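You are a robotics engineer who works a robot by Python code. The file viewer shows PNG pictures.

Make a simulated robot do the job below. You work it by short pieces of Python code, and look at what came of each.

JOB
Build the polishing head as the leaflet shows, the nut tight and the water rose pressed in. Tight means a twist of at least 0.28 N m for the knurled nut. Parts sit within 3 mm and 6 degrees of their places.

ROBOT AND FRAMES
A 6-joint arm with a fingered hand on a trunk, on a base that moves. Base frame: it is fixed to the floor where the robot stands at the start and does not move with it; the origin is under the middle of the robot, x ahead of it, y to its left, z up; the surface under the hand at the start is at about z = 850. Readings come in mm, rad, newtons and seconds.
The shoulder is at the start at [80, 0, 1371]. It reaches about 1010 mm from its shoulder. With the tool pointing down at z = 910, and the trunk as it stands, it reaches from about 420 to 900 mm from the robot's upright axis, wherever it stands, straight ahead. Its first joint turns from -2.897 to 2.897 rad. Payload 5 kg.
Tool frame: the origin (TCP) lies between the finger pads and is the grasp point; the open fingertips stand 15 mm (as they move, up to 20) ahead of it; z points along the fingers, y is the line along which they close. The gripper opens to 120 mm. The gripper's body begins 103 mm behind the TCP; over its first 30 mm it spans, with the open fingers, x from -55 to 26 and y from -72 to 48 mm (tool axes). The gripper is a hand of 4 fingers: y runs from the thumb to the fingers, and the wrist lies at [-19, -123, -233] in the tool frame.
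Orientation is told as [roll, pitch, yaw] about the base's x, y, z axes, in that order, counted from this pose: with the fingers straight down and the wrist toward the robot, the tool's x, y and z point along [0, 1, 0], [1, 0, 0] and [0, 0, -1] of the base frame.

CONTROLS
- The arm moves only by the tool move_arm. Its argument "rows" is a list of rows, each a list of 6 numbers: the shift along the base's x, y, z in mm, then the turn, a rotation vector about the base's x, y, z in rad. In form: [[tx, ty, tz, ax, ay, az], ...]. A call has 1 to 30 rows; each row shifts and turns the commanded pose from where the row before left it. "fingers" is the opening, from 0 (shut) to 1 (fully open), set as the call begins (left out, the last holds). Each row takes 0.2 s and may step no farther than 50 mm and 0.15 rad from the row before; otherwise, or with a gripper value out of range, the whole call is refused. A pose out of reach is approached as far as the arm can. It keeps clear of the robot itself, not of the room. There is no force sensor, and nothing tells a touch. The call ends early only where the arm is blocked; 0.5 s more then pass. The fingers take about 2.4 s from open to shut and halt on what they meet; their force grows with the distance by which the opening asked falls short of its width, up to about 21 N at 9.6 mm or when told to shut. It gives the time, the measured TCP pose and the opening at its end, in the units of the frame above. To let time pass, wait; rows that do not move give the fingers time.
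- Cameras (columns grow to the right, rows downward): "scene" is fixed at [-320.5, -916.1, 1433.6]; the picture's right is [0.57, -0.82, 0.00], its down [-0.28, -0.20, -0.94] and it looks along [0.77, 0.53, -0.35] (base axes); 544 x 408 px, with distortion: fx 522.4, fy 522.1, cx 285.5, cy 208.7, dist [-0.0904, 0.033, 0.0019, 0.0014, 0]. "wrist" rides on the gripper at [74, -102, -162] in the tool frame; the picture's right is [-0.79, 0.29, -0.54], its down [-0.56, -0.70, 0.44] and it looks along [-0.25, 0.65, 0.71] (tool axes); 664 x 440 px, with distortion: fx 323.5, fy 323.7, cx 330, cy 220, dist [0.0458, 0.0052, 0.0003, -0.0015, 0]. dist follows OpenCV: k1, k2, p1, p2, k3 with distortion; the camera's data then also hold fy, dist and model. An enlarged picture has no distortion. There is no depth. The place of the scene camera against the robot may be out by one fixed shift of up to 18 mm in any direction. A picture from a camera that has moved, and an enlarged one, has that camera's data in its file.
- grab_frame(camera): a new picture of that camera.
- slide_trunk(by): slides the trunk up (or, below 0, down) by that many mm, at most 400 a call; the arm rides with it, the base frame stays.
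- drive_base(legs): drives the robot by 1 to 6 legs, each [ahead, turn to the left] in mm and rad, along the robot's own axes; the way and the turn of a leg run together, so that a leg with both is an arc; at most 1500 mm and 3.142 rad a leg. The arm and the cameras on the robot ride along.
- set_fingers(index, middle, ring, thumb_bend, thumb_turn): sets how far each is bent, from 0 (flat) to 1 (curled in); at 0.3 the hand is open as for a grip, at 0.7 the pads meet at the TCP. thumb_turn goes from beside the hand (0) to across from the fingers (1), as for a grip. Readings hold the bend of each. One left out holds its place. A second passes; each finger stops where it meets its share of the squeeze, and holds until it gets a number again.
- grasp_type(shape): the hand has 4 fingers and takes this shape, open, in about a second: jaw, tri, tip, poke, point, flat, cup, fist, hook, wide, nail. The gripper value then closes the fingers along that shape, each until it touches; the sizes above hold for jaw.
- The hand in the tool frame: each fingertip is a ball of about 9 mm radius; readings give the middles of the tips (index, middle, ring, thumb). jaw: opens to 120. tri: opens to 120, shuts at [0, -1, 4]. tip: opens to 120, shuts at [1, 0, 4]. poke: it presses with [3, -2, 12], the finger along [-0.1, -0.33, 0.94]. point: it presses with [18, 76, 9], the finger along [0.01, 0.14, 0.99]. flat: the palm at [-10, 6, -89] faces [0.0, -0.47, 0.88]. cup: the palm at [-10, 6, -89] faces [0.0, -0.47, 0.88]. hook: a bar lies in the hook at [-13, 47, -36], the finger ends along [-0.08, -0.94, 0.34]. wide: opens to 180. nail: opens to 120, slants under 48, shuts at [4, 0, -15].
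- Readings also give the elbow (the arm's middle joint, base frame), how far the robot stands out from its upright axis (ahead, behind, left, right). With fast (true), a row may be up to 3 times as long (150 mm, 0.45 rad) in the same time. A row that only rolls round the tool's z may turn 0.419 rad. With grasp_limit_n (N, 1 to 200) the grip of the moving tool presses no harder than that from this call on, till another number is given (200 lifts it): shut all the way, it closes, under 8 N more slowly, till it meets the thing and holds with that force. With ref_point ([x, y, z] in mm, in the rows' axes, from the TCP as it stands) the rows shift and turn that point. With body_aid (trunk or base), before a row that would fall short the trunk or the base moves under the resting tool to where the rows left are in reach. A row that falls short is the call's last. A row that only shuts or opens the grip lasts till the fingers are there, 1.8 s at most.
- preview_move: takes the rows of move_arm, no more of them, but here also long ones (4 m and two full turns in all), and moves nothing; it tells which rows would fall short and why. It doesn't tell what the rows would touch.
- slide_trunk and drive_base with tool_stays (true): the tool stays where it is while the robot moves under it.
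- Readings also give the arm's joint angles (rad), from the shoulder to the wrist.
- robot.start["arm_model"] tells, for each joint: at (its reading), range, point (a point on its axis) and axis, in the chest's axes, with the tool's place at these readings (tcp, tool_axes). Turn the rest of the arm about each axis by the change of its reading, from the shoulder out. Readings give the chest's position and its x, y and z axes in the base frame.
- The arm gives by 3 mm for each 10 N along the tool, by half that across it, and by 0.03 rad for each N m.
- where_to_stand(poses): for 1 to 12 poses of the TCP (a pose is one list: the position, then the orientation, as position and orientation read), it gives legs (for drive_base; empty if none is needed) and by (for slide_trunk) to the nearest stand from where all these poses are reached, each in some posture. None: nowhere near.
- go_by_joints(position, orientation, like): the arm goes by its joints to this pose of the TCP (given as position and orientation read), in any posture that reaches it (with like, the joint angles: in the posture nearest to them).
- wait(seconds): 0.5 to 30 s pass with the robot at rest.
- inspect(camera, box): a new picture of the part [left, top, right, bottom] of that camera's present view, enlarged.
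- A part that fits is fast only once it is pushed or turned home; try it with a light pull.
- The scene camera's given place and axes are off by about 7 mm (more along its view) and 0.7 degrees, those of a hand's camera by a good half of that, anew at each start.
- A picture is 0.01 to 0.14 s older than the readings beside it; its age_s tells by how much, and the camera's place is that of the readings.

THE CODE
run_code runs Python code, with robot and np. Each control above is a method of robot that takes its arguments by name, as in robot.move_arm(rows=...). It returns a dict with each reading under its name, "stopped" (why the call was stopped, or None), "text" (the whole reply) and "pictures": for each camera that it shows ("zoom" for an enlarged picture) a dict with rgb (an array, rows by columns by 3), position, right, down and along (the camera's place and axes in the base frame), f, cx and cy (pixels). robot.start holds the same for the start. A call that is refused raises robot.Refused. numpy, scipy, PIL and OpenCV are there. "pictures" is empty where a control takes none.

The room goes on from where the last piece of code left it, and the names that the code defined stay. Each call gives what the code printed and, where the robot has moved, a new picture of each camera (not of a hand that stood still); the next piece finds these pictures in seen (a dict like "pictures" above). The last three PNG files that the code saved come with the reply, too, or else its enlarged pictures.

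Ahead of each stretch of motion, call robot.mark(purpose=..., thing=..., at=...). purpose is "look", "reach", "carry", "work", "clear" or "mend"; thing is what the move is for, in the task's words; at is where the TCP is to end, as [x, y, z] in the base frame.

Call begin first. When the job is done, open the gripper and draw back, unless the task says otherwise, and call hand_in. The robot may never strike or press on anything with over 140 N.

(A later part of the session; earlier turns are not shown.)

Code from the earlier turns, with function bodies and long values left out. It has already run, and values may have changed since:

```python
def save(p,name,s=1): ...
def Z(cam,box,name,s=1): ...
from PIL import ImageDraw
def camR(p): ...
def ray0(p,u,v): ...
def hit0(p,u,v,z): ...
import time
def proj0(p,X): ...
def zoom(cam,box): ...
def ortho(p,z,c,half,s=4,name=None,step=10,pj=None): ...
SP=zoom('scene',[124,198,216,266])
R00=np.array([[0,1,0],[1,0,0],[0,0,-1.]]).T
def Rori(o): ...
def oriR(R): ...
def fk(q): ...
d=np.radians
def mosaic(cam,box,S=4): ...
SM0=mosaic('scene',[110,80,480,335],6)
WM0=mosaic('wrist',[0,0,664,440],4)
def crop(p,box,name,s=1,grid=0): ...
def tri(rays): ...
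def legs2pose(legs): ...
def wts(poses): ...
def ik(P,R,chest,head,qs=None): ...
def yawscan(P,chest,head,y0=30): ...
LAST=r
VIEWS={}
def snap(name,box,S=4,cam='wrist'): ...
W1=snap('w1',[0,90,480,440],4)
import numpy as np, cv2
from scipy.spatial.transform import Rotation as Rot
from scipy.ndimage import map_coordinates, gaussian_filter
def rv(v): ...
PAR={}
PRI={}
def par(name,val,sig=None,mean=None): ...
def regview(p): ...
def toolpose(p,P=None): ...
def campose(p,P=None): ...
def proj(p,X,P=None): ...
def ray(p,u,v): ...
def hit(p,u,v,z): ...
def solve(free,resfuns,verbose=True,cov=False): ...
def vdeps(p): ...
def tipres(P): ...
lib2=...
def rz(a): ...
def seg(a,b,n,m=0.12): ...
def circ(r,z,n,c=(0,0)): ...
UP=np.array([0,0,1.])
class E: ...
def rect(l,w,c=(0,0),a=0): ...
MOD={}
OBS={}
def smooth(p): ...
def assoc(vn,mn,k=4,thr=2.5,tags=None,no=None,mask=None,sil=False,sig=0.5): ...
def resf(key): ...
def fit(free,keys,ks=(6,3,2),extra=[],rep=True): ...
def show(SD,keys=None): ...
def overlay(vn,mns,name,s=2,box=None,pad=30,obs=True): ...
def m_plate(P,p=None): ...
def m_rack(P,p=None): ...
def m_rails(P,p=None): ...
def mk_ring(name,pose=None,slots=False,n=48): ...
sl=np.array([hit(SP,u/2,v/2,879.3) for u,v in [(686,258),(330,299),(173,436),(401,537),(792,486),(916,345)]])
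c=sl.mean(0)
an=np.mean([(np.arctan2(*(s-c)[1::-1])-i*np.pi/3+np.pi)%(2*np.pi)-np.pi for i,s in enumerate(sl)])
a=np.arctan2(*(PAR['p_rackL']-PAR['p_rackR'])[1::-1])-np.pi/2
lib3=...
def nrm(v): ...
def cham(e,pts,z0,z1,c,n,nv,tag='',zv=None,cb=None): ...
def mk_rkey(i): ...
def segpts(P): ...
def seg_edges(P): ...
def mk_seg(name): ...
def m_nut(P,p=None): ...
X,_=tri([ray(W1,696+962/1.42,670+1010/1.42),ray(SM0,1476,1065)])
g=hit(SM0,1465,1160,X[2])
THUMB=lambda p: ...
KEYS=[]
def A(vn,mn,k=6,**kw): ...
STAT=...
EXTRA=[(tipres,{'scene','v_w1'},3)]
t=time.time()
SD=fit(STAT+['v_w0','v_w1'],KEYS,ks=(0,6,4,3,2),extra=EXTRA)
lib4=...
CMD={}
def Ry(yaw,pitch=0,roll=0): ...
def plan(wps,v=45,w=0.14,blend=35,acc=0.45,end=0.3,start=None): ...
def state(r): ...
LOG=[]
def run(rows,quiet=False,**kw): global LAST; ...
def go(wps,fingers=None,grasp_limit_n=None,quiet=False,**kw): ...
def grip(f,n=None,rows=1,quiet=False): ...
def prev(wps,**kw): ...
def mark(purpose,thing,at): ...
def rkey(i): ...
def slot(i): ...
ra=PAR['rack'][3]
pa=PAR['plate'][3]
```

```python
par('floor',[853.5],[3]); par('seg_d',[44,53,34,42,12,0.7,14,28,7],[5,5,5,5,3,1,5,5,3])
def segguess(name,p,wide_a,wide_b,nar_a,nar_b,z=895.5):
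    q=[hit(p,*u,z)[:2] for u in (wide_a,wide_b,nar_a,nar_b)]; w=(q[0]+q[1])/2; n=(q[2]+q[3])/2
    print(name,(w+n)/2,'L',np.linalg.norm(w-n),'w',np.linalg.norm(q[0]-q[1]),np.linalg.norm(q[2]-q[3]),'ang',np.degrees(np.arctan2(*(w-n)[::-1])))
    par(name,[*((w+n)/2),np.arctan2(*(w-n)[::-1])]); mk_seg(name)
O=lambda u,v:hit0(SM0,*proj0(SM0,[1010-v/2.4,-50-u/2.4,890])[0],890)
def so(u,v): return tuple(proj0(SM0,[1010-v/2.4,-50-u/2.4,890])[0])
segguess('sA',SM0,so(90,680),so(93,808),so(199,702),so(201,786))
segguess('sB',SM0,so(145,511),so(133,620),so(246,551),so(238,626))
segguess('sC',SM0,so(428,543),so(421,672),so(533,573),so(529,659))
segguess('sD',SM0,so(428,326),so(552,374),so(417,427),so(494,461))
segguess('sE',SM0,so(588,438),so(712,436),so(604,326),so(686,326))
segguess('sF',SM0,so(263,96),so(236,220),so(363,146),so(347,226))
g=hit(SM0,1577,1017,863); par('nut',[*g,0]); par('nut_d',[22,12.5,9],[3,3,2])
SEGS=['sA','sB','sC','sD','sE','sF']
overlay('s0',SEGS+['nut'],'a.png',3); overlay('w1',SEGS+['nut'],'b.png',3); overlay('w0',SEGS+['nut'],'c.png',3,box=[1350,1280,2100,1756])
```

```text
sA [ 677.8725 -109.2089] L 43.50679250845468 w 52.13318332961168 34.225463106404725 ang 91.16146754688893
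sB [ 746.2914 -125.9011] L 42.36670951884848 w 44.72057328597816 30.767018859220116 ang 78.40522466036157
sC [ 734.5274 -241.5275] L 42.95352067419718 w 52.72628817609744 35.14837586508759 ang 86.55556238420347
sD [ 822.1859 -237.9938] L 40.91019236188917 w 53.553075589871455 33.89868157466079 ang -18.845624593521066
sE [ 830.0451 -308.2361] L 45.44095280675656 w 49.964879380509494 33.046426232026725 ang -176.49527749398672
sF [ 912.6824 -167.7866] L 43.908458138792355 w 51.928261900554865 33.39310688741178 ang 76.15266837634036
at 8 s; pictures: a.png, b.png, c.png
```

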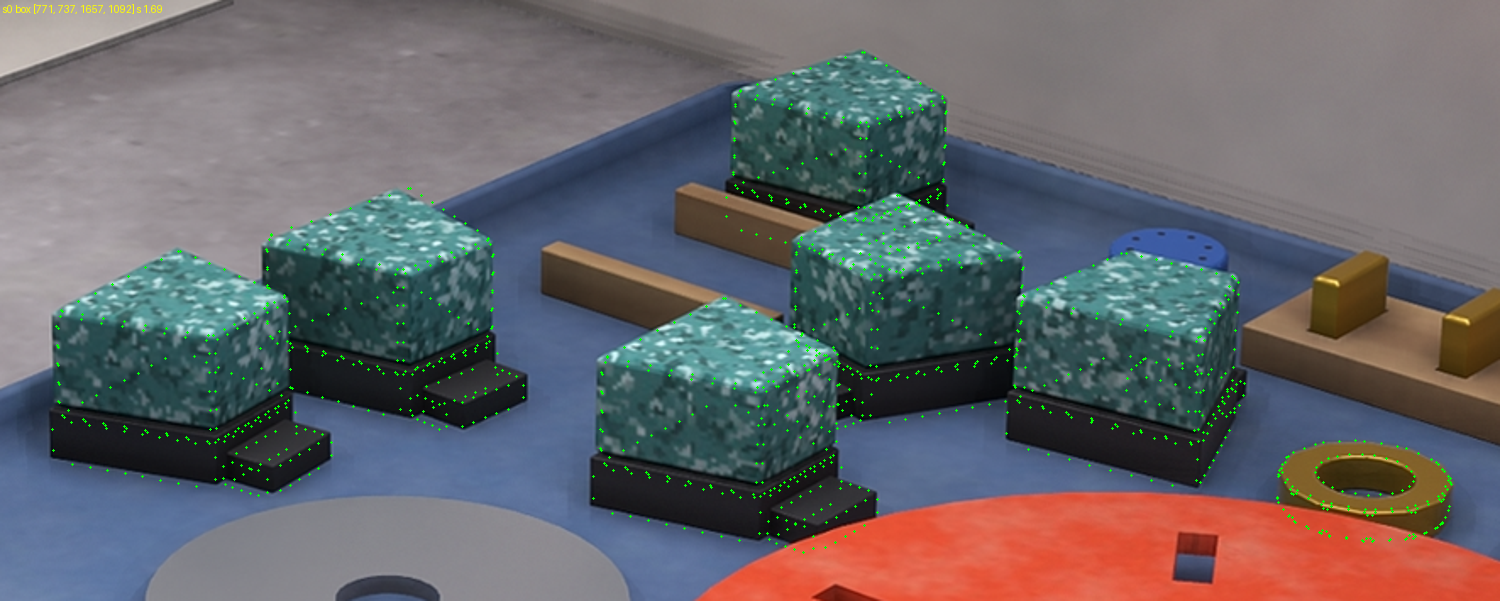

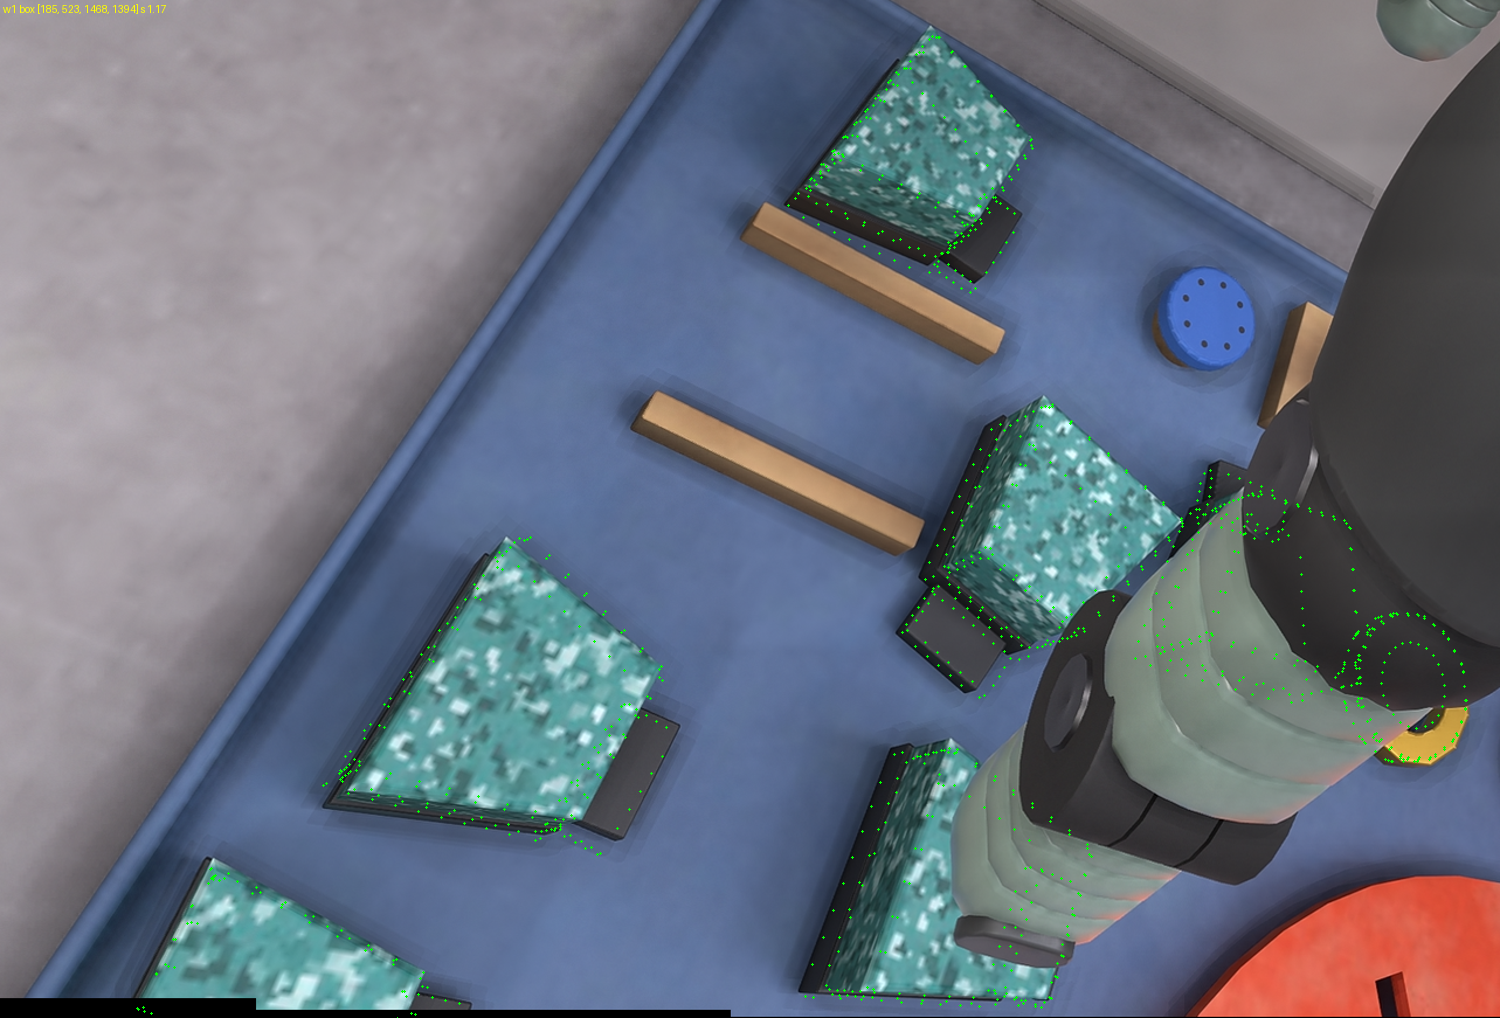

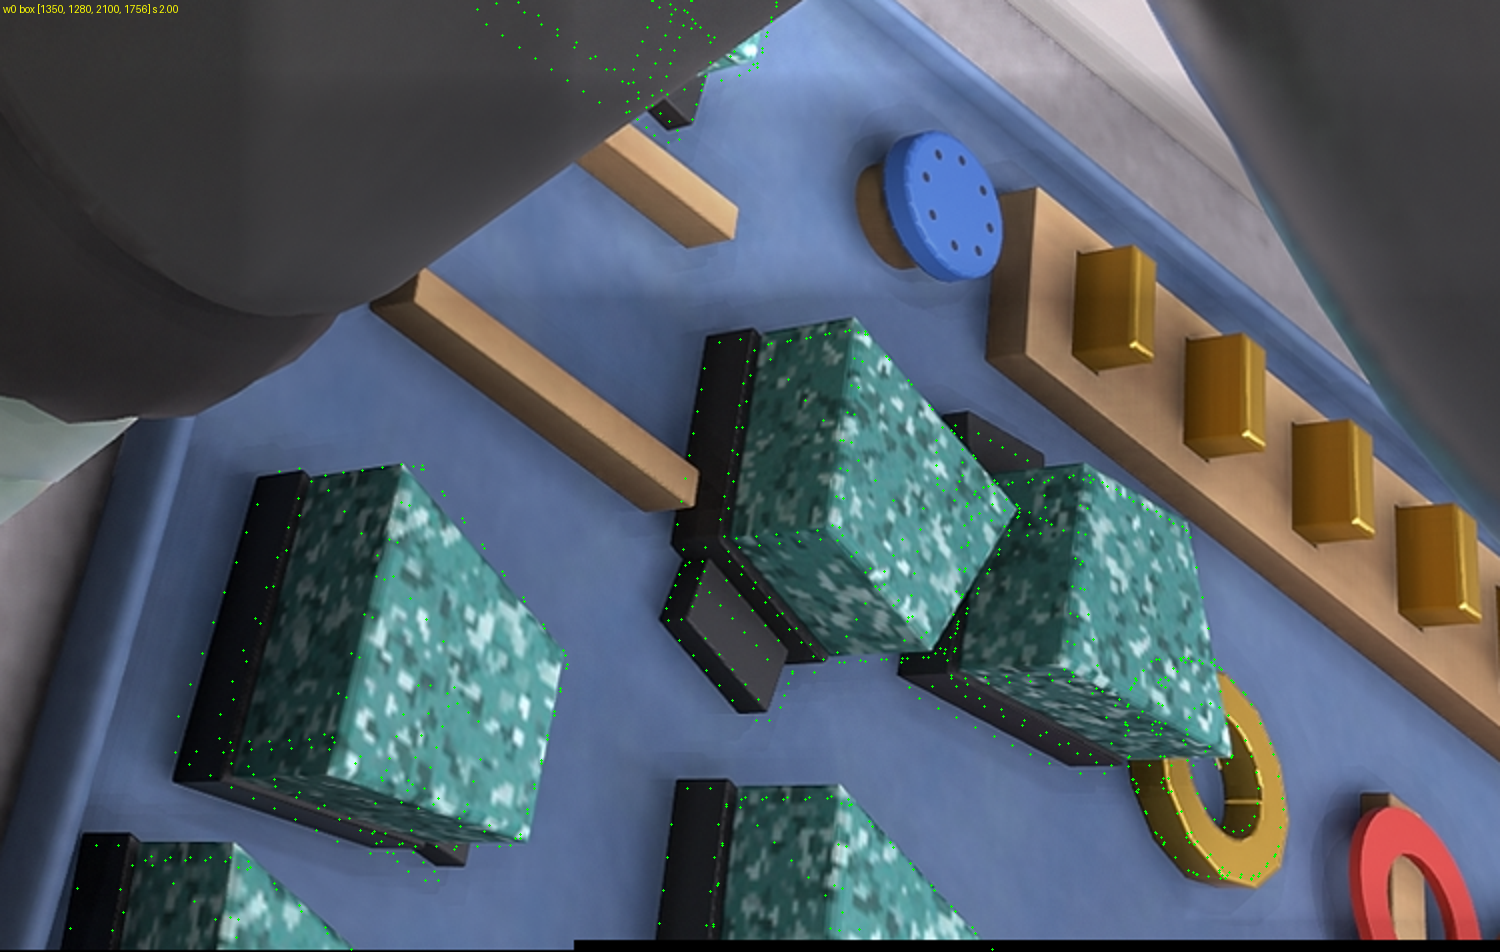

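```python
lib5=r'''
from scipy.spatial import ConvexHull
def hullv(pts,z0,z1,t,R):
    pts=np.array(pts,float); V=np.vstack([np.c_[pts,np.full(len(pts),z0)],np.c_[pts,np.full(len(pts),z1)]]); return V@R.T+t
def seg_solids(t,R,P=None):
    P=P or PAR; L,w1,w2,H,hb,ins,tl,tw,th=P['seg_d']
    return [hullv(segpts(P)*0.975,hb,H-0.7,t,R),hullv(segpts(P),0,hb-0.2,t,R),hullv(rect(tl,tw,(-L/2-ins-tl/2,0)),0,th,t,R)]
def segsol(n): x,y,a=PAR[n]; return seg_solids(np.array([x,y,PAR['floor'][0]]),rz(a))
def cylsol(c,r,z0,z1): return hullv(circ(r,0,24)[0][:,:2],z0,z1,np.array([c[0],c[1],0]),np.eye(3))
def occluded(X,o,V,shrink=0.25):
    eq=ConvexHull(V).equations; Nn,dd=eq[:,:3],eq[:,3]+shrink
    a=X@Nn.T+dd; b=(o-X)@Nn.T
    with np.errstate(divide='ignore',invalid='ignore'): t=-a/b
    t0=np.where(b<0,t,-np.inf).max(1); t1=np.where(b>0,t,np.inf).min(1)
    return (np.maximum(t0,0)<np.minimum(t1,1))
_assoc=assoc if '_assoc' not in globals() else _assoc
def assoc(vn,mn,k=4,solids=None,behind=None,**kw):
    n=_assoc(vn,mn,k=k,**kw)
    if not n: return 0
    o=OBS[(vn,mn)]; o['kw'].update(solids=solids,behind=behind); p=VIEWS[vn]
    X=MOD[mn][0](PAR,p)['X'][o['idx']]; c,_=campose(p); bad=np.zeros(len(X),bool)
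    for V in (solids() if solids else []): bad|=occluded(X,c,V)
    uv=proj(p,X)
    for V in (behind() if behind else []):
        q=proj(p,V); hp=q[ConvexHull(q).vertices].astype(np.float32)
        bad|=np.array([cv2.pointPolygonTest(hp,(float(u),float(v)),True)>-4 for u,v in uv])
    for key in ('idx','uv','n','tag'): o[key]=o[key][~bad]
    if (~bad).sum()==0: OBS.pop((vn,mn))
    return int((~bad).sum())
def rose_edges(P):
    r,h,rh=P['rose_d'][:3]; e=E(); an=np.arange(24)*np.pi/12
    cham(e,np.stack([r*np.cos(an),r*np.sin(an)],1),-h,0,0.6,1,1,'o')
    for i in range(8): e.add(circ(P['rose_d'][3],0,6,(rh*np.cos(i*np.pi/4),rh*np.sin(i*np.pi/4))),tag='h')
    return e
MOD['rose']=(lambda P,p=None: rose_edges(P).out(P['rose'][:3],rz(P['rose'][3])),['rose','rose_d'])
'''
open('lib5.py','w').write(lib5); exec(lib5)
PAR['floor'][0]=855.5; PAR['seg_d'][:]=[43,53,34,40.5,12,0.7,15,28,7]; PAR['sB'][:]=[746.3,-125.9,d(88)]
redsol=lambda:[cylsol(PAR['red'],PAR['red_d'][0]+1,PAR['red'][2]-6,PAR['red'][2])]
railsol=lambda:[hullv(rect(9,82,(s*30,0)),-14,0.5,PAR['rails'][:3],rz(PAR['rails'][3])) for s in(-1,1)]
SK=[]
for s in SEGS:
    for vn in ('s0','w0','w1'):
        if assoc(vn,s,k=8,sil=True,no=['gbsh','gbot'],solids=lambda s=s:segsol(s)+redsol()+railsol(),behind=lambda s=s:[v for o in SEGS if o!=s for v in segsol(o)],thr=4,sig=0.7): SK.append((vn,s))
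SD=fit(SEGS+['seg_d','floor'],SK,ks=(0,8,6,4,3,2)); show(SD)
hs=np.array([hit(W1,696+u/1.42,670+v/1.42,872) for u,v in [(731,133),(758,137),(778,161),(781,191),(763,211),(735,208),(714,184),(713,152)]])
X,_=tri([ray(W1,*proj(W1,hs.mean(0))[0]),ray(WM0,1500+658/2,1300+162/2)]); print(X)
hs=np.array([hit(W1,696+u/1.42,670+v/1.42,X[2]) for u,v in [(731,133),(758,137),(778,161),(781,191),(763,211),(735,208),(714,184),(713,152)]])
c=hs.mean(0); par('rose',[*c,np.arctan2(*(hs[0]-c)[1::-1])]); par('rose_d',[16,5,np.linalg.norm(hs-c,axis=1).mean(),1.1],[3,1,2,.3])
for vn in ('s0','w0','w1'):
    for mn in ('rose','nut'):
        if assoc(vn,mn,k=4,sil=True,solids=lambda:segsol('sE')+redsol(),behind=lambda:segsol('sE')): SK.append((vn,mn))
SD=fit(['rose','rose_d','nut','nut_d'],SK[-6:],ks=(0,4,3,2)); show(SD)
overlay('s0',SEGS+['nut','rose'],'a.png',3); overlay('w1',SEGS+['nut','rose'],'b.png',3)
```

```text
('s0', 'sA') 49 med 0.25; ('w0', 'sA') 13 med 0.39; ('w1', 'sA') 16 med 0.45; ('s0', 'sB') 45 med 0.23; ('w0', 'sB') 37 med 0.48; ('w1', 'sB') 28 med 0.50; ('s0', 'sC') 42 med 0.32; ('w0', 'sC') 18 med 0.57; ('w1', 'sC') 11 med 0.03; ('s0', 'sD') 16 med 0.26; ('w0', 'sD') 31 med 0.32; ('w1', 'sD') 44 med 0.41; ('s0', 'sE') 41 med 0.30; ('w0', 'sE') 45 med 0.32; ('w1', 'sE') 3 med 0.04; ('s0', 'sF') 25 med 0.31; ('w1', 'sF') 46 med 0.36; 
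  sA [ 678.9261 -107.5128    1.6008] +- [0.049 0.071 0.003]
  sB [ 745.2984 -125.6362    1.4728] +- [0.045 0.051 0.002]
  sC [ 735.2001 -240.3895    1.5009] +- [0.072 0.061 0.003]
  sD [ 822.7085 -236.0988   -0.3446] +- [0.057 0.055 0.002]
  sE [ 831.9945 -307.824    -3.0951] +- [0.059 0.072 0.003]
  sF [ 914.4389 -166.206     1.3572] +- [0.063 0.061 0.003]
  seg_d [44.3612 54.3563 32.7025 41.2591 16.7702  0.6381 15.1559 25.9719  7.3603] +- [0.069 0.113 0.107 0.066 0.597 0.035 0.067 0.082 0.082]
  floor [853.9817] +- [0.046]
[ 907.8847 -272.9987  874.4242]
('w1', 'sF') 45 med 0.32; ('s0', 'rose') 41 med 0.22; ('s0', 'nut') 48 med 0.26; ('w0', 'rose') 69 med 0.13; ('w0', 'nut') 40 med 0.25; ('w1', 'rose') 72 med 0.19; 
  rose [ 908.5137 -273.9404  873.406     0.697 ] +- [0.038 0.035 0.042 0.003]
  rose_d [15.9392  2.2951 11.0247  0.9974] +- [0.05  0.138 0.033 0.023]
  nut [ 823.8333 -377.1343  863.1384   -0.0808] +- [0.068 0.052 0.052 0.014]
  nut_d [22.2361 12.4295  9.7453] +- [0.074 0.058 0.144]
at 8 s; pictures: a.png, b.png
```

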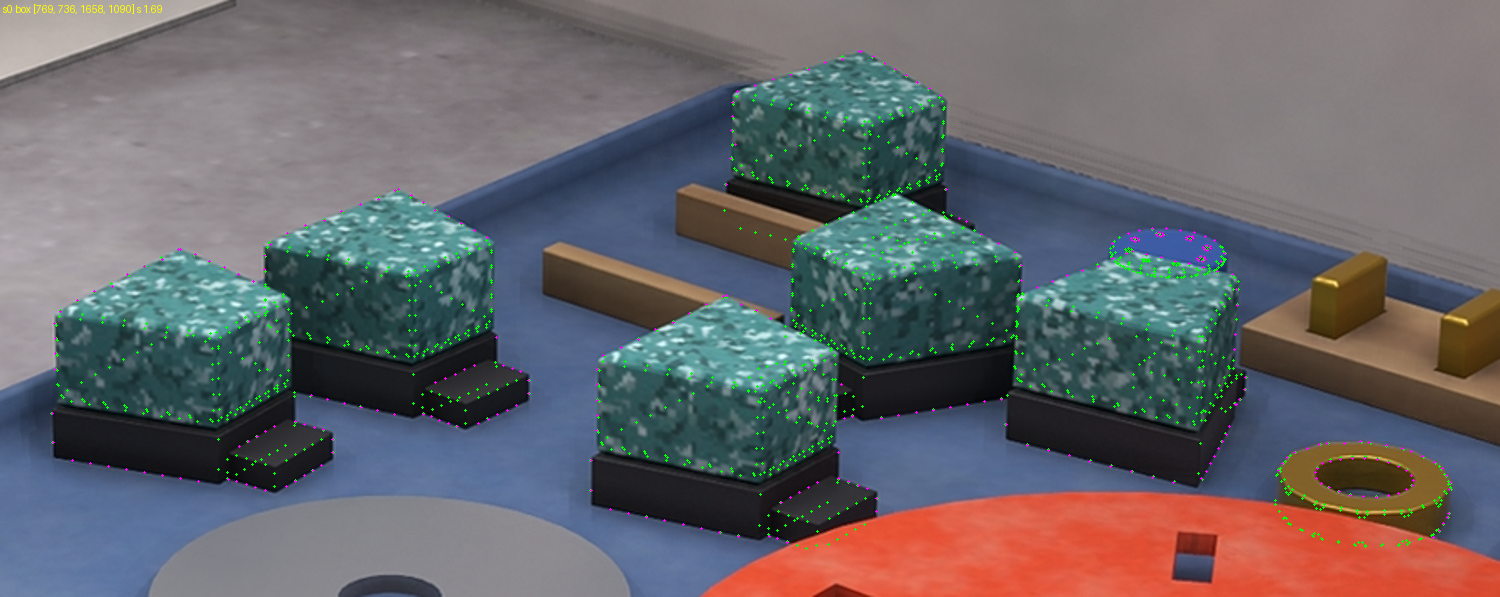

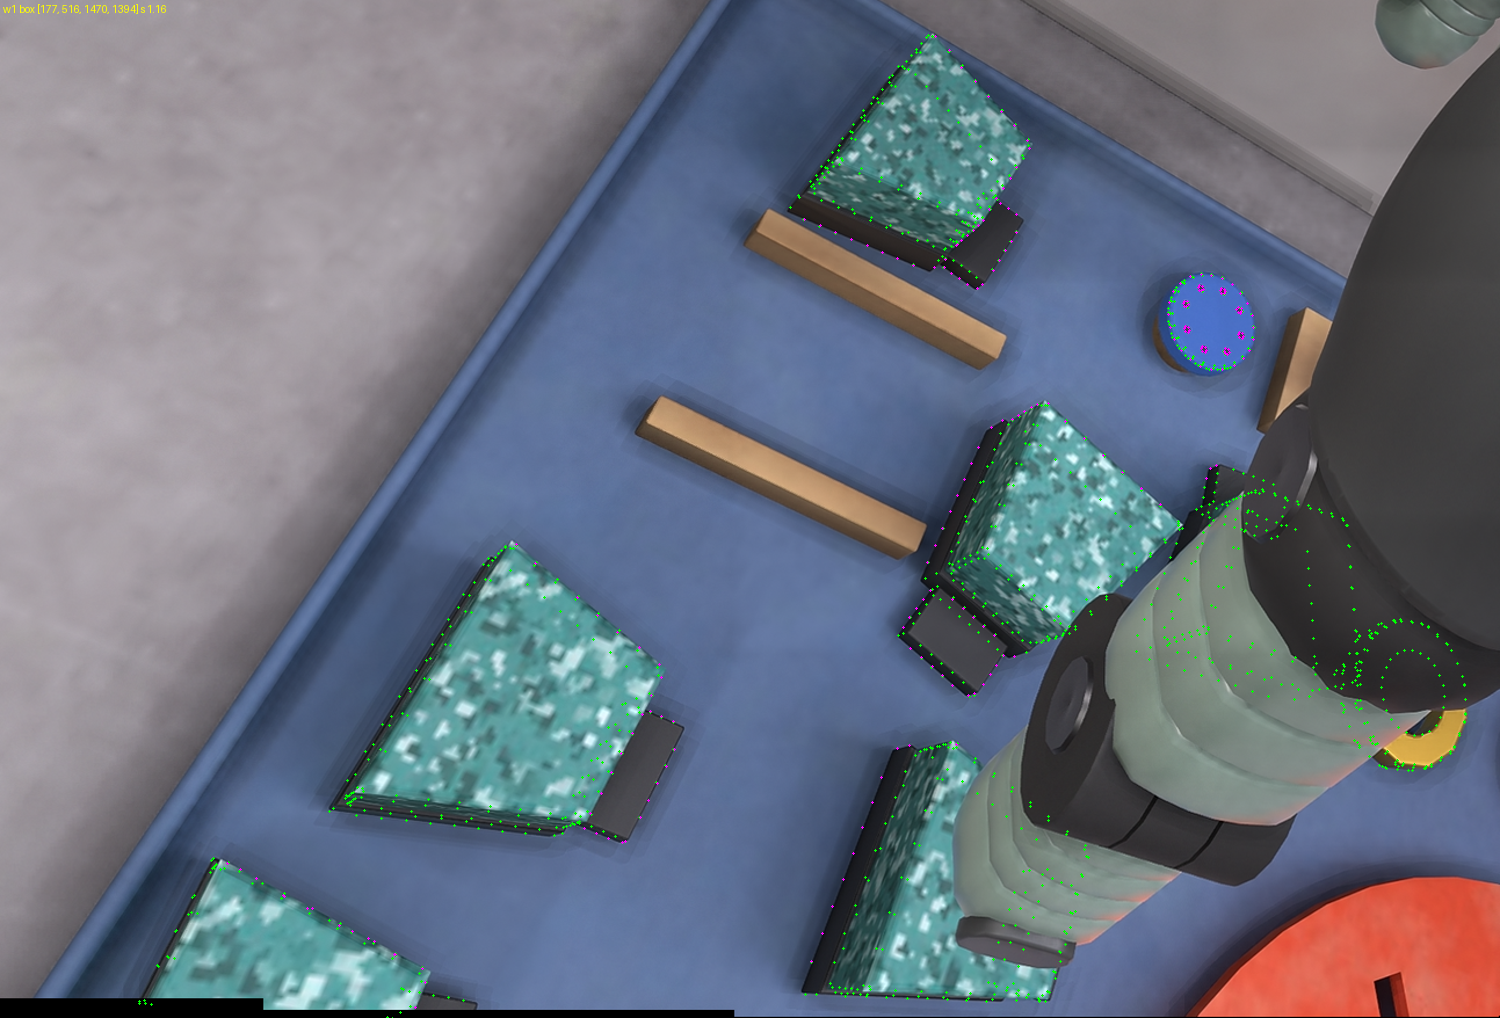

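```python
PAR['seg_d'][4]=13; PRI['seg_d'][0][4]=13; PRI['seg_d'][1][4]=0.1
k=rkey(0); tgt=k+[0,0,38]
mark('reach','key 1',tgt)
r=robot.grasp_type(shape='tip'); LAST=r; print(r['fingertips'],r['finger_gap'],r['bend'])
r=go([(k+[-15,5,90],Ry(ra)),tgt],fingers=44/120)
print(r['text'])
```

```text
[[0.6, 62.1, 5.9], [-11.5, -4.0, -54.2], [-32.8, -8.8, -60.1], [0.9, -69.6, 1.5]] 115.9 [0.32, 0.92, 0.92, 0.3, 0.97]
t 11.5 tcp [ 908.3 -328.1  920.7] cmd [ 908.8 -329.3  919.3] ori [-0.004  0.001 -0.091] cmd [ 0.     0.    -0.088] gap 42.0 chest z 1370.3 stopped None
   tips [[0.0, 30.6, 4.9], [-12.1, -4.2, -55.5], [-33.1, -8.3, -65.9], [0.2, -32.3, 4.7]] q [0.044, 0.764, 0.0, 1.065, 0.056, -1.185, -0.094]
time: 11.5
position: [908.3, -328.1, 920.7]
orientation: [-0.004, 0.001, -0.091]
finger_gap: 42.0
shape: tip
bend: [0.55, 0.93, 0.95, 0.56, 1.0]
fingertips: [[0.0, 30.6, 4.9], [-12.1, -4.2, -55.5], [-33.1, -8.3, -65.9], [0.2, -32.3, 4.7]]
joint angles: [0.044, 0.764, 0.0, 1.065, 0.056, -1.185, -0.094]
elbow: [452.7, -276.6, 1102.3]
joints allow a turn about the tool's z of: [1.222, -0.698]
trunk travel left (down, up): [-650.0, 190.0]
robot x, y, heading: [69.3, -210.2, -0.138]
stands out: [909.0, 296.0, 338.0, 338.0]
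chest position: [68.5, -209.5, 1370.3]
chest axes: [[0.9907, -0.1358, 0.0], [0.1358, 0.9907, 0.0001], [0.0, -0.0001, 1.0]]
at 11 s; pictures: scene, wrist
```

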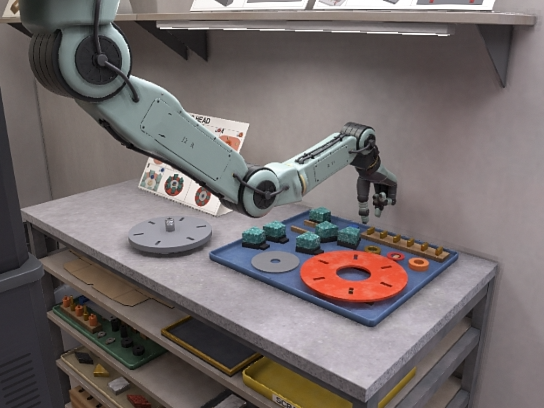

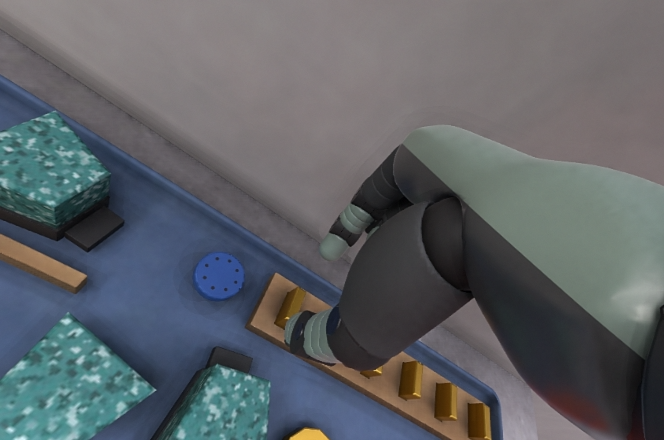

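```python
W2=snap('w2',[0,100,520,440],4); regview(W2)
S2=snap('s2',[330,190,420,258],6,'scene'); regview(S2)
for p in (W2,S2):
    T,Rt=toolpose(W2); print(proj(p,W2['tips'][[0,3]]@Rt.T+T))
overlay('w2',['rack','rails','rose','nut','sD','sE','sF']+['rk%d'%i for i in range(6)],'a.png',2)
crop(W2,[950,480,1500,1150],'b.png',1.6,50)
crop(S2,[100,50,400,350],'c.png',3.5,25)
```

```text
w2 (1355, 2048, 3) cam in tool [  71.5888 -101.0419 -160.7867] [-0.789   0.2891 -0.5421 -0.5603 -0.7006  0.4419 -0.252   0.6524  0.7148]
[[1307.3303  624.0434]
 [1185.7885  962.0479]]
[[287.0204 141.7608]
 [212.928  178.3918]]
at 11 s; pictures: a.png, b.png, c.png
```

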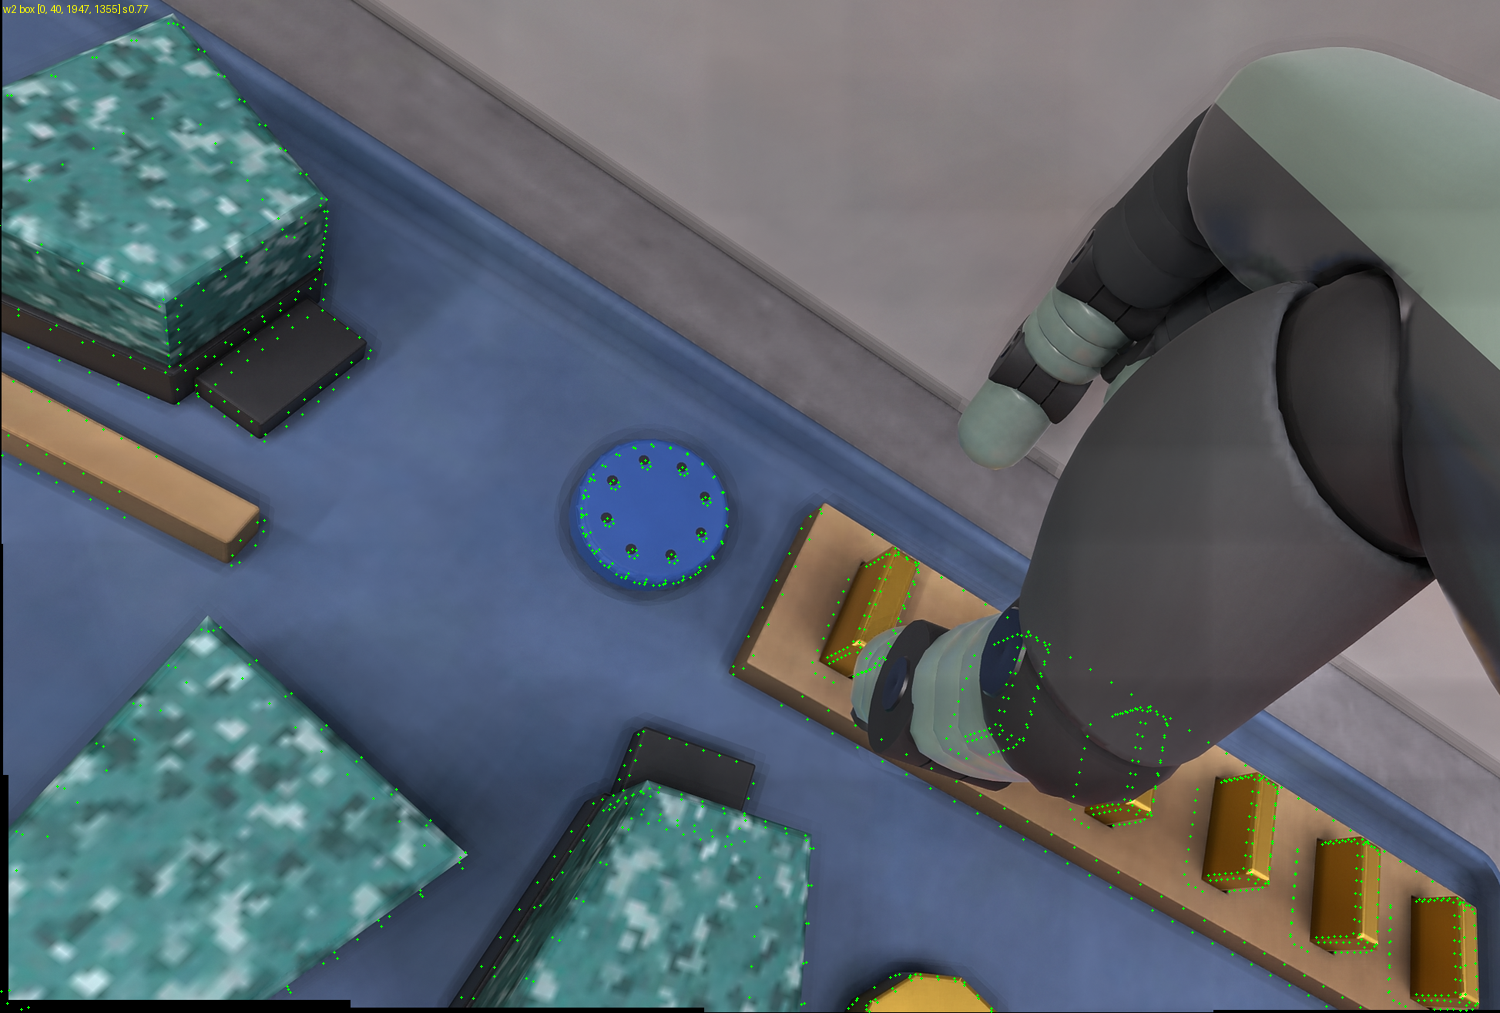

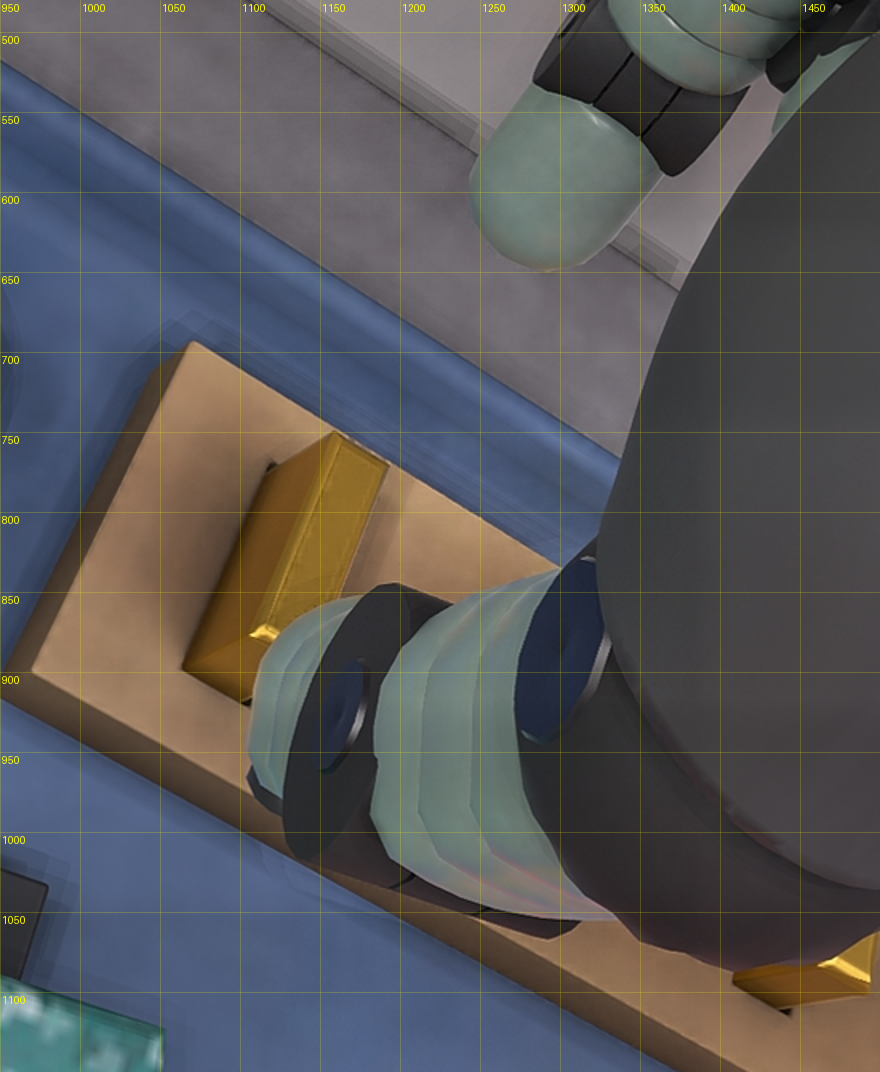

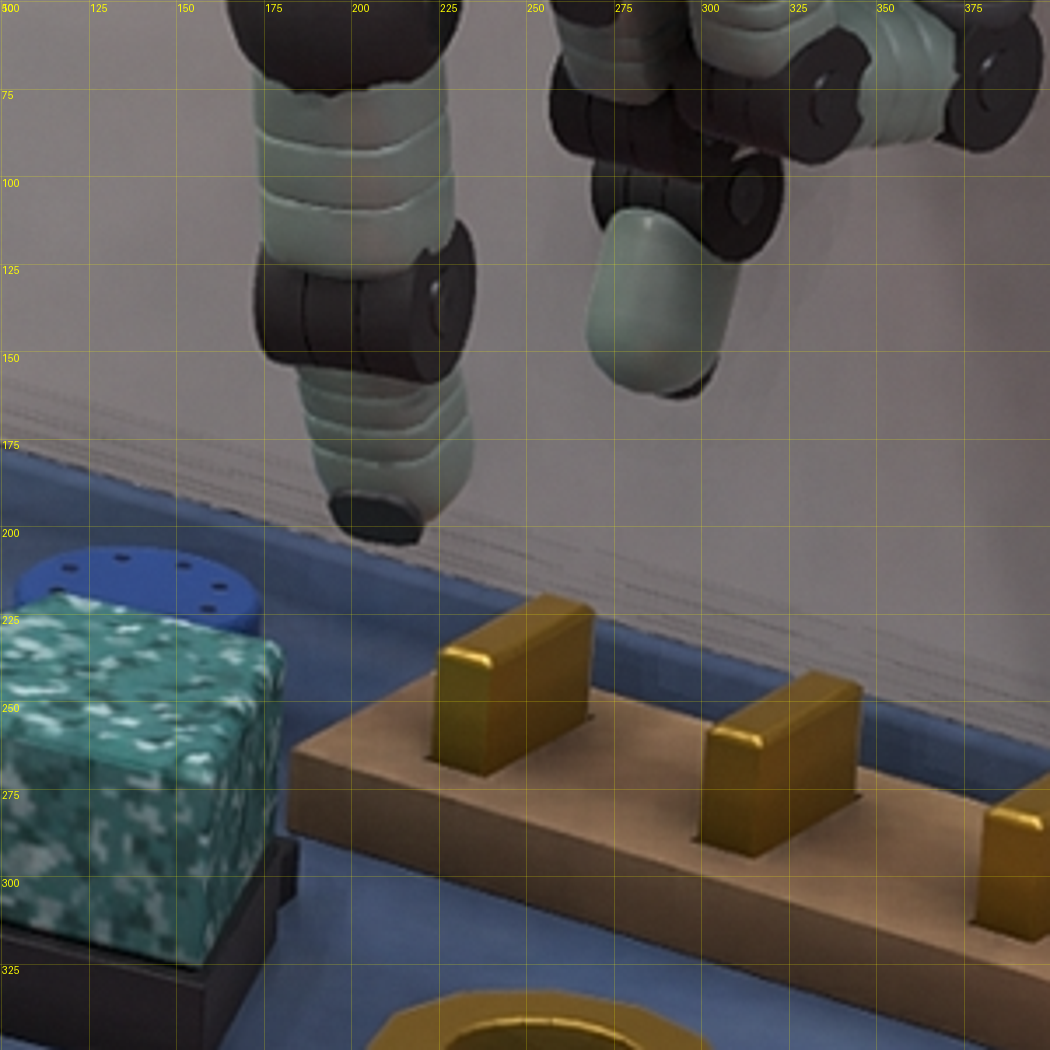

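```python
lib6=r'''
par('tip_r',[9.0],[0.5])
def mk_tip(wn,i,dirv=(0,-0.2,1),lim=0.05,skip=None):
    """outline of a fingertip ball as posed at wrist view wn"""
    mn='tip%d_%s'%(i,wn); par('o_'+mn,[0,0,0],[.25]*3); W=VIEWS[wn]; cache={}
    def f(P,p):
        T,Rt=toolpose(W,P); c=T+Rt@(W['tips'][i]+P['o_'+mn]); o,_=campose(p,P); v=nrm(o-c); r=P['tip_r'][0]
        dd=Rt@nrm(dirv); e1=nrm(dd-v*(dd@v)); e2=np.cross(v,e1); a=np.linspace(-1.5,1.5,25)
        k=r/np.linalg.norm(o-c); N=np.cos(a)[:,None]*e1+np.sin(a)[:,None]*e2
        X=c+r*(N*np.sqrt(1-k*k)+k*v); Tn=-np.sin(a)[:,None]*e1+np.cos(a)[:,None]*e2
        nail=(N@Rt)@nrm([0,0.75*np.sign(W['tips'][i][1]),0.66])>0.62
        return dict(X=X,T=Tn,A=np.tile(v,(25,1)),B=np.tile(v,(25,1)),tag=np.where(nail,'nail','ball'))
    MOD[mn]=(f,['v_'+wn,'tip_r','o_'+mn]); return mn
def wmask(p,poly): return (np.array(poly,float)-[330,220])*p['f']/323.5+[p['cx'],p['cy']]
'''
open('lib6.py','w').write(lib6); exec(lib6)
W2['masks']=[wmask(W2,[(280,335),(285,312),(300,303),(335,300),(345,260),(380,215),(400,120),(664,120),(664,440),(600,440),(500,370),(470,300),(385,372),(345,372),(300,365)])]
# coarse pull first
ex=[(lambda P:((proj(W2,toolpose(W2,P)[0]+toolpose(W2,P)[1]@W2['tips'][0],P)[0]-[1292,600])/2),{'he','v_w2'},5),
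    (lambda P:((proj(W2,P['rose'][:3],P)[0]-[657/0.77,40+508/0.77])/2),{'he','v_w2','rose'},5),
    (lambda P:((proj(W2,P['rack'][:3]+rz(P['rack'][3])@[22.1,120.2,0],P)[0]-[1070,693])/2),{'he','v_w2','rack'},5),
    (lambda P:((proj(W2,P['rack'][:3]+rz(P['rack'][3])@[-22.1,120.2,0],P)[0]-[970,900])/2),{'he','v_w2','rack'},5),
    (lambda P:((proj(S2,toolpose(W2,P)[0]+toolpose(W2,P)[1]@W2['tips'][0],P)[0]-[286.5,143])/1),{'scene','v_w2'},5)]
par('grey',PAR['grey'],[1e3,1e3,1e3,1e-9]); par('grey_h',[4.5],[1])
FLOORC=(lambda P:np.array([(P['grey'][2]-P['grey_d'][2]-P['floor'][0])/0.1]),{'grey','grey_d','floor'},None); par('grey_d',PAR['grey_d'],[5,5,1])
STAT+=SEGS+['seg_d','floor','rose','rose_d','nut','nut_d']; KEYS+=SK
VW=['v_w0','v_w1','v_w2']
SD=solve(STAT+VW,[resf(k) for k in KEYS if k in OBS]+ex+EXTRA+[FLOORC]); show(SD,['scene','he']+VW); print([np.round(f(PAR),1) for f,_,_ in ex])
TIPS=[]
for wn,sn in (('w1','s1'),('w2','s2'),('w0',None)):
    mn=mk_tip(wn,0); TIPS.append('o_'+mn)
    msk=VIEWS[wn].pop('masks'); A(wn,mn,k=6,tags=['ball']); VIEWS[wn]['masks_']=msk
    if sn: A(sn,mn,k=4,tags=['ball'])
overlay('w2',['tip0_w2'],'a.png',4); overlay('w1',['tip0_w1'],'b.png',4); overlay('s2',['tip0_w2'],'c.png',6)
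for wn in ('w0','w1','w2'): VIEWS[wn]['masks']=VIEWS[wn].pop('masks_')
```

```text
scene [ 14.6391  15.3846 -11.3436  -0.0045  -0.0045   0.0122] +- [1.95  2.223 0.808 0.    0.    0.002]
  he [-3.1604 -3.4692 -6.4779 -0.0011  0.0012  0.0027] +- [0.376 0.539 0.59  0.001 0.    0.002]
  v_w0 [-0.15    0.3089  0.097   0.     -0.0002 -0.0003] +- [0.532 0.52  0.399 0.    0.    0.   ]
  v_w1 [ 0.3713 -0.265   0.2282  0.      0.0002  0.0003] +- [0.381 0.367 0.393 0.    0.    0.   ]
  v_w2 [-0.2578 -0.0823 -0.3953  0.      0.     -0.    ] +- [0.494 0.498 0.478 0.    0.    0.   ]
[array([0.6, 0.3]), array([0.4, 0.3]), array([-0.1, -0.5]), array([-0.9,  0.4]), array([-0.7, -0.2])]
at 11 s; pictures: a.png, b.png, c.png
```

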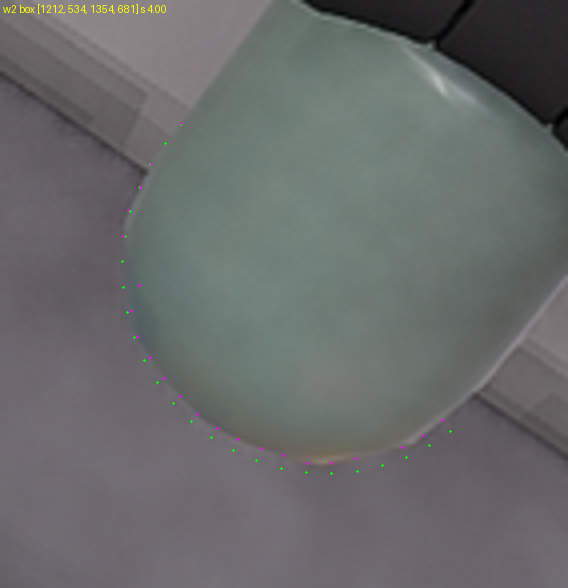

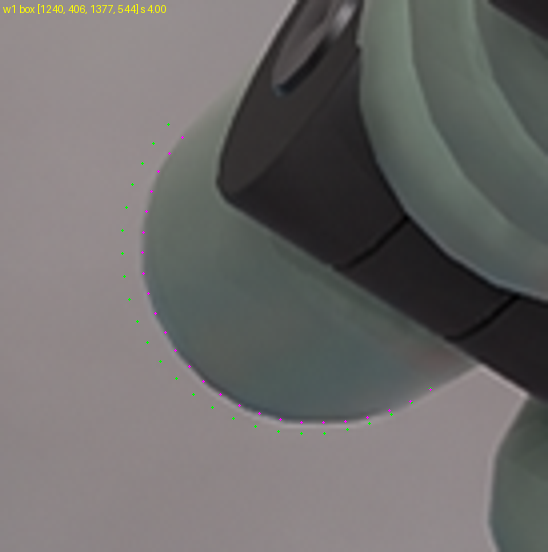

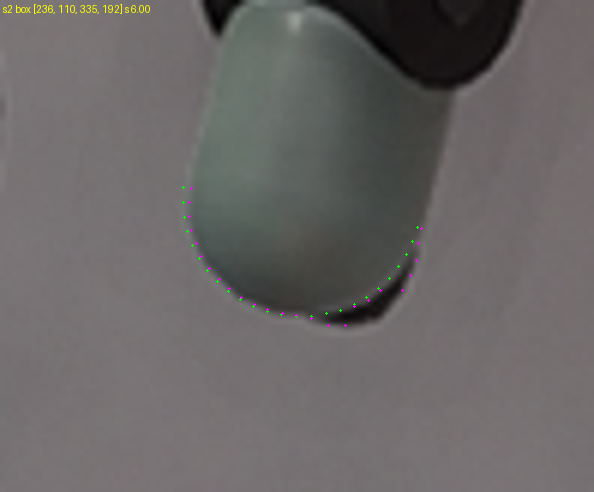

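```python
_assoc2=assoc
def assoc(vn,mn,k=4,**kw):
    if mn.startswith('tip'):
        m=VIEWS[vn].pop('masks',[]); n=_assoc2(vn,mn,k=k,**kw); VIEWS[vn]['masks']=m; return n
    return _assoc2(vn,mn,k=k,**kw)
for key in list(OBS):
    if key[1].startswith('tip'):
        OBS[key]['kw'].update(thr=1.5,sig=1.0)
        if key[0][0]=='s': OBS[key]['kw']['mask']=[(287,150),(320,140),(320,180),(285,180)] if key[0]=='s2' else None
def addsegs(vn,segs,k=6):
    for s in segs: A(vn,s,k=k,sil=True,no=['gbsh','gbot','btop'],solids=lambda s=s:segsol(s)+railsol(),behind=lambda s=s:[v for o in segs if o!=s for v in segsol(o)],thr=4,sig=1.0)
A('w2','rack',no=['bot','ver']); A('w2','rails',no=['r0bot','r1bot','r0ver','r1ver']); A('w2','rose',tags=['h'],k=4); A('w2','nut',sil=True)
addsegs('w2',['sD','sE','sF'])
for i in range(6): A('w2','rk%d'%i,k=5,sil=True,tags=['top','tsh','ver'])
def scale_res(P): return np.array([(P['rack_d'][0]-240.1)/0.3,(P['rkey'][1]-40)/0.05,(P['rails_d'][3]-60)/0.1])
EXTRA=[(tipres,{'scene','v_w1'},3),FLOORC]
t=time.time()
SD=fit(STAT+VW+TIPS+['tip_r'],KEYS,ks=(0,4,3),extra=EXTRA); show(SD); print(time.time()-t)
print(rkey(0),toolpose(W2)[0],CMD['p'])
overlay('w2',['rack','rose','rk0','tip0_w2'],'a.png',2,box=[700,500,1400,1050])
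```

```text
('s0', 'plate') 221 med 0.19; ('w0', 'plate') 50 med 0.44; ('s0', 'rack') 71 med 0.14; ('w0', 'rack') 55 med 0.17; ('w1', 'rack') 27 med 0.10; ('w0', 'rails') 41 med 0.07; ('w1', 'rails') 72 med 0.13; ('s0', 'orange') 72 med 0.05; ('w1', 'orange') 72 med 0.03; ('s0', 'washer') 72 med 0.06; ('w1', 'washer') 65 med 0.05; ('s0', 'grey') 72 med 0.04; ('s0', 'red') 240 med 0.09; ('w1', 'red') 9 med 0.26; ('s0', 'rails') 31 med 0.29; ('s0', 'rk0') 23 med 0.08; ('w0', 'rk0') 20 med 0.16; ('s0', 'rk1') 23 med 0.13; ('w0', 'rk1') 16 med 0.14; ('s0', 'rk2') 23 med 0.10; ('w0', 'rk2') 10 med 0.15; ('s0', 'rk3') 15 med 0.07; ('w0', 'rk3') 12 med 0.12; ('s0', 'rk4') 15 med 0.09; ('w0', 'rk4') 14 med 0.13; ('w1', 'rk4') 6 med 0.11; ('s0', 'rk5') 15 med 0.10; ('w0', 'rk5') 17 med 0.08; ('w1', 'rk5') 23 med 0.17; ('s0', 'sA') 51 med 0.24; ('w0', 'sA') 13 med 0.67; ('w1', 'sA') 17 med 0.52; ('s0', 'sB') 46 med 0.19; ('w0', 'sB') 37 med 0.36; ('w1', 'sB') 30 med 0.56; ('s0', 'sC') 43 med 0.25; ('w0', 'sC') 18 med 0.63; ('w1', 'sC') 11 med 0.22; ('s0', 'sD') 14 med 0.15; ('w0', 'sD') 31 med 0.19; ('w1', 'sD') 46 med 0.44; ('s0', 'sE') 44 med 0.25; ('w0', 'sE') 44 med 0.29; ('w1', 'sE') 3 med 0.12; ('s0', 'sF') 25 med 0.57; ('w1', 'sF') 46 med 0.33; ('s0', 'rose') 41 med 0.18; ('s0', 'nut') 48 med 0.30; ('w0', 'rose') 69 med 0.11; ('w0', 'nut') 41 med 0.27; ('w1', 'rose') 72 med 0.27; ('w1', 'tip0_w1') 25 med 0.17; ('s1', 'tip0_w1') 16 med 0.34; ('w2', 'tip0_w2') 25 med 0.40; ('s2', 'tip0_w2') 14 med 0.08; ('w0', 'tip0_w0') 25 med 0.22; ('w2', 'rack') 46 med 0.11; ('w2', 'rails') 17 med 0.21; ('w2', 'rose') 48 med 0.15; ('w2', 'nut') 9 med 0.36; ('w2', 'sD') 17 med 0.45; ('w2', 'sE') 34 med 0.44; ('w2', 'sF') 40 med 0.31; ('w2', 'rk0') 12 med 0.23; ('w2', 'rk2') 6 med 0.09; ('w2',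 'rk3') 15 med 0.15; ('w2', 'rk4') 23 med 0.21; ('w2', 'rk5') 17 med 0.28; 
  scene [ 17.0654  15.7232 -12.151   -0.0045  -0.0045   0.013 ] +- [2.034 2.084 0.729 0.    0.    0.001]
  he [-3.2395 -3.5062 -5.6411 -0.0021  0.0013  0.0018] +- [0.294 0.337 0.331 0.001 0.    0.001]
  plate [576.2611 103.4166 879.3914   0.4349] +- [0.651 0.628 0.475 0.001]
  plate_d [111.6187  84.8837  26.7867   8.998   16.    ] +- [   0.163    0.13     0.099    0.056 1000.   ]
  post_d [34.1019  6.0084] +- [0.079 0.08 ]
  rack [ 896.1604 -430.6576  867.2542   -0.0875] +- [0.602 0.593 0.484 0.001]
  rack_d [239.5067  43.9319  12.0007] +- [0.349 0.073 1.   ]
  rails [ 843.5387 -170.3381  869.3294   -0.0868] +- [0.418 0.394 0.48  0.002]
  rails_d [79.6234  7.8013 14.002  59.9543] +- [0.136 0.028 1.    0.093]
  orange [ 809.066  -508.3357  869.3649    0.    ] +- [0.685 0.681 0.484 0.   ]
  orange_d [23.9468 12.6346 15.    ] +- [   0.043    0.041 1000.   ]
  washer [ 814.5677 -445.6473  866.5375    0.    ] +- [0.616 0.609 0.484 0.   ]
  washer_d [21.9525 12.633   3.    ] +- [   0.042    0.041 1000.   ]
  grey [ 625.4755 -213.4416  859.9184    0.    ] +- [1.745 1.338 1.118 0.   ]
  grey_d [58.9197 12.6253  3.9973] +- [0.142 0.07  1.   ]
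  red [ 656.45   -411.921   874.841     0.4362] +- [0.64  0.64  0.479 0.002]
  red_d [121.3375  40.0433   6.      85.3121  27.6682   9.5278] +- [   0.176    0.074 1000.       0.131    0.106    0.056]
  key_d [26.1708  8.4651 24.      0.7073] +- [0.114 0.151 5.    0.174]
  rkey [15.8749 39.9729] +- [0.09  0.092]
  rk0 [-0.0522  0.0067  0.0033] +- [0.059 0.186 0.004]
  rk1 [0.0414 0.0199 0.0041] +- [0.075 0.124 0.005]
  rk2 [0.0299 0.0283 0.0012] +- [0.056 0.071 0.005]
  rk3 [0.0271 0.0707 0.0037] +- [0.045 0.071 0.005]
  rk4 [0.0608 0.004  0.0026] +- [0.043 0.119 0.004]
  rk5 [0.0485 0.0077 0.0064] +- [0.05  0.186 0.004]
  sA [ 675.6555 -110.2855    1.5974] +- [0.478 0.465 0.003]
  sB [ 741.7151 -128.3543    1.4741] +- [0.437 0.418 0.002]
  sC [ 731.7946 -242.809     1.4995] +- [0.474 0.462 0.004]
  sD [ 819.0267 -238.3946   -0.3464] +- [0.443 0.424 0.002]
  sE [ 828.383  -309.7375   -3.0949] +- [0.488 0.475 0.002]
  sF [ 910.4115 -168.6761    1.356 ] +- [0.431 0.404 0.002]
  seg_d [44.1828 53.7428 32.4186 41.1374 13.0086  0.7769 14.9674 25.7748  7.4438] +- [0.083 0.111 0.096 0.086 0.1   0.031 0.053 0.071 0.079]
  floor [855.9211] +- [0.489]
  rose [ 904.66   -276.0007  875.3189    0.6983] +- [0.471 0.452 0.476 0.002]
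  rose_d [15.8681  2.335  10.9969  1.0826] +- [0.056 0.135 0.023 0.011]
  nut [ 820.1909 -378.9212  865.0896   -0.0824] +- [0.548 0.541 0.485 0.008]
  nut_d [22.1051 12.3709  9.7589] +- [0.054 0.056 0.125]
  v_w0 [-0.2312  0.0224  0.1196 -0.0001  0.     -0.0003] +- [0.527 0.525 0.375 0.    0.    0.   ]
  v_w1 [ 0.3679 -0.0221  0.1556 -0.0003 -0.0001  0.0002] +- [0.363 0.357 0.367 0.    0.    0.   ]
  v_w2 [-0.1794 -0.0395 -0.3417  0.0004  0.0001  0.0001] +- [0.487 0.484 0.396 0.    0.    0.   ]
  o_tip0_w1 [-0.2038  0.0533 -0.1446] +- [0.155 0.183 0.188]
  o_tip0_w2 [ 0.4779 -0.0141  0.2511] +- [0.158 0.181 0.192]
  o_tip0_w0 [-0.2388 -0.0014 -0.0838] +- [0.158 0.199 0.206]
  tip_r [8.677] +- [0.054]
48.47224545478821
[ 904.8452 -331.0966  883.1291] [ 908.4767 -329.3369  919.7245] [ 908.7986 -329.2895  919.3327]
at 11 s; pictures: a.png
```

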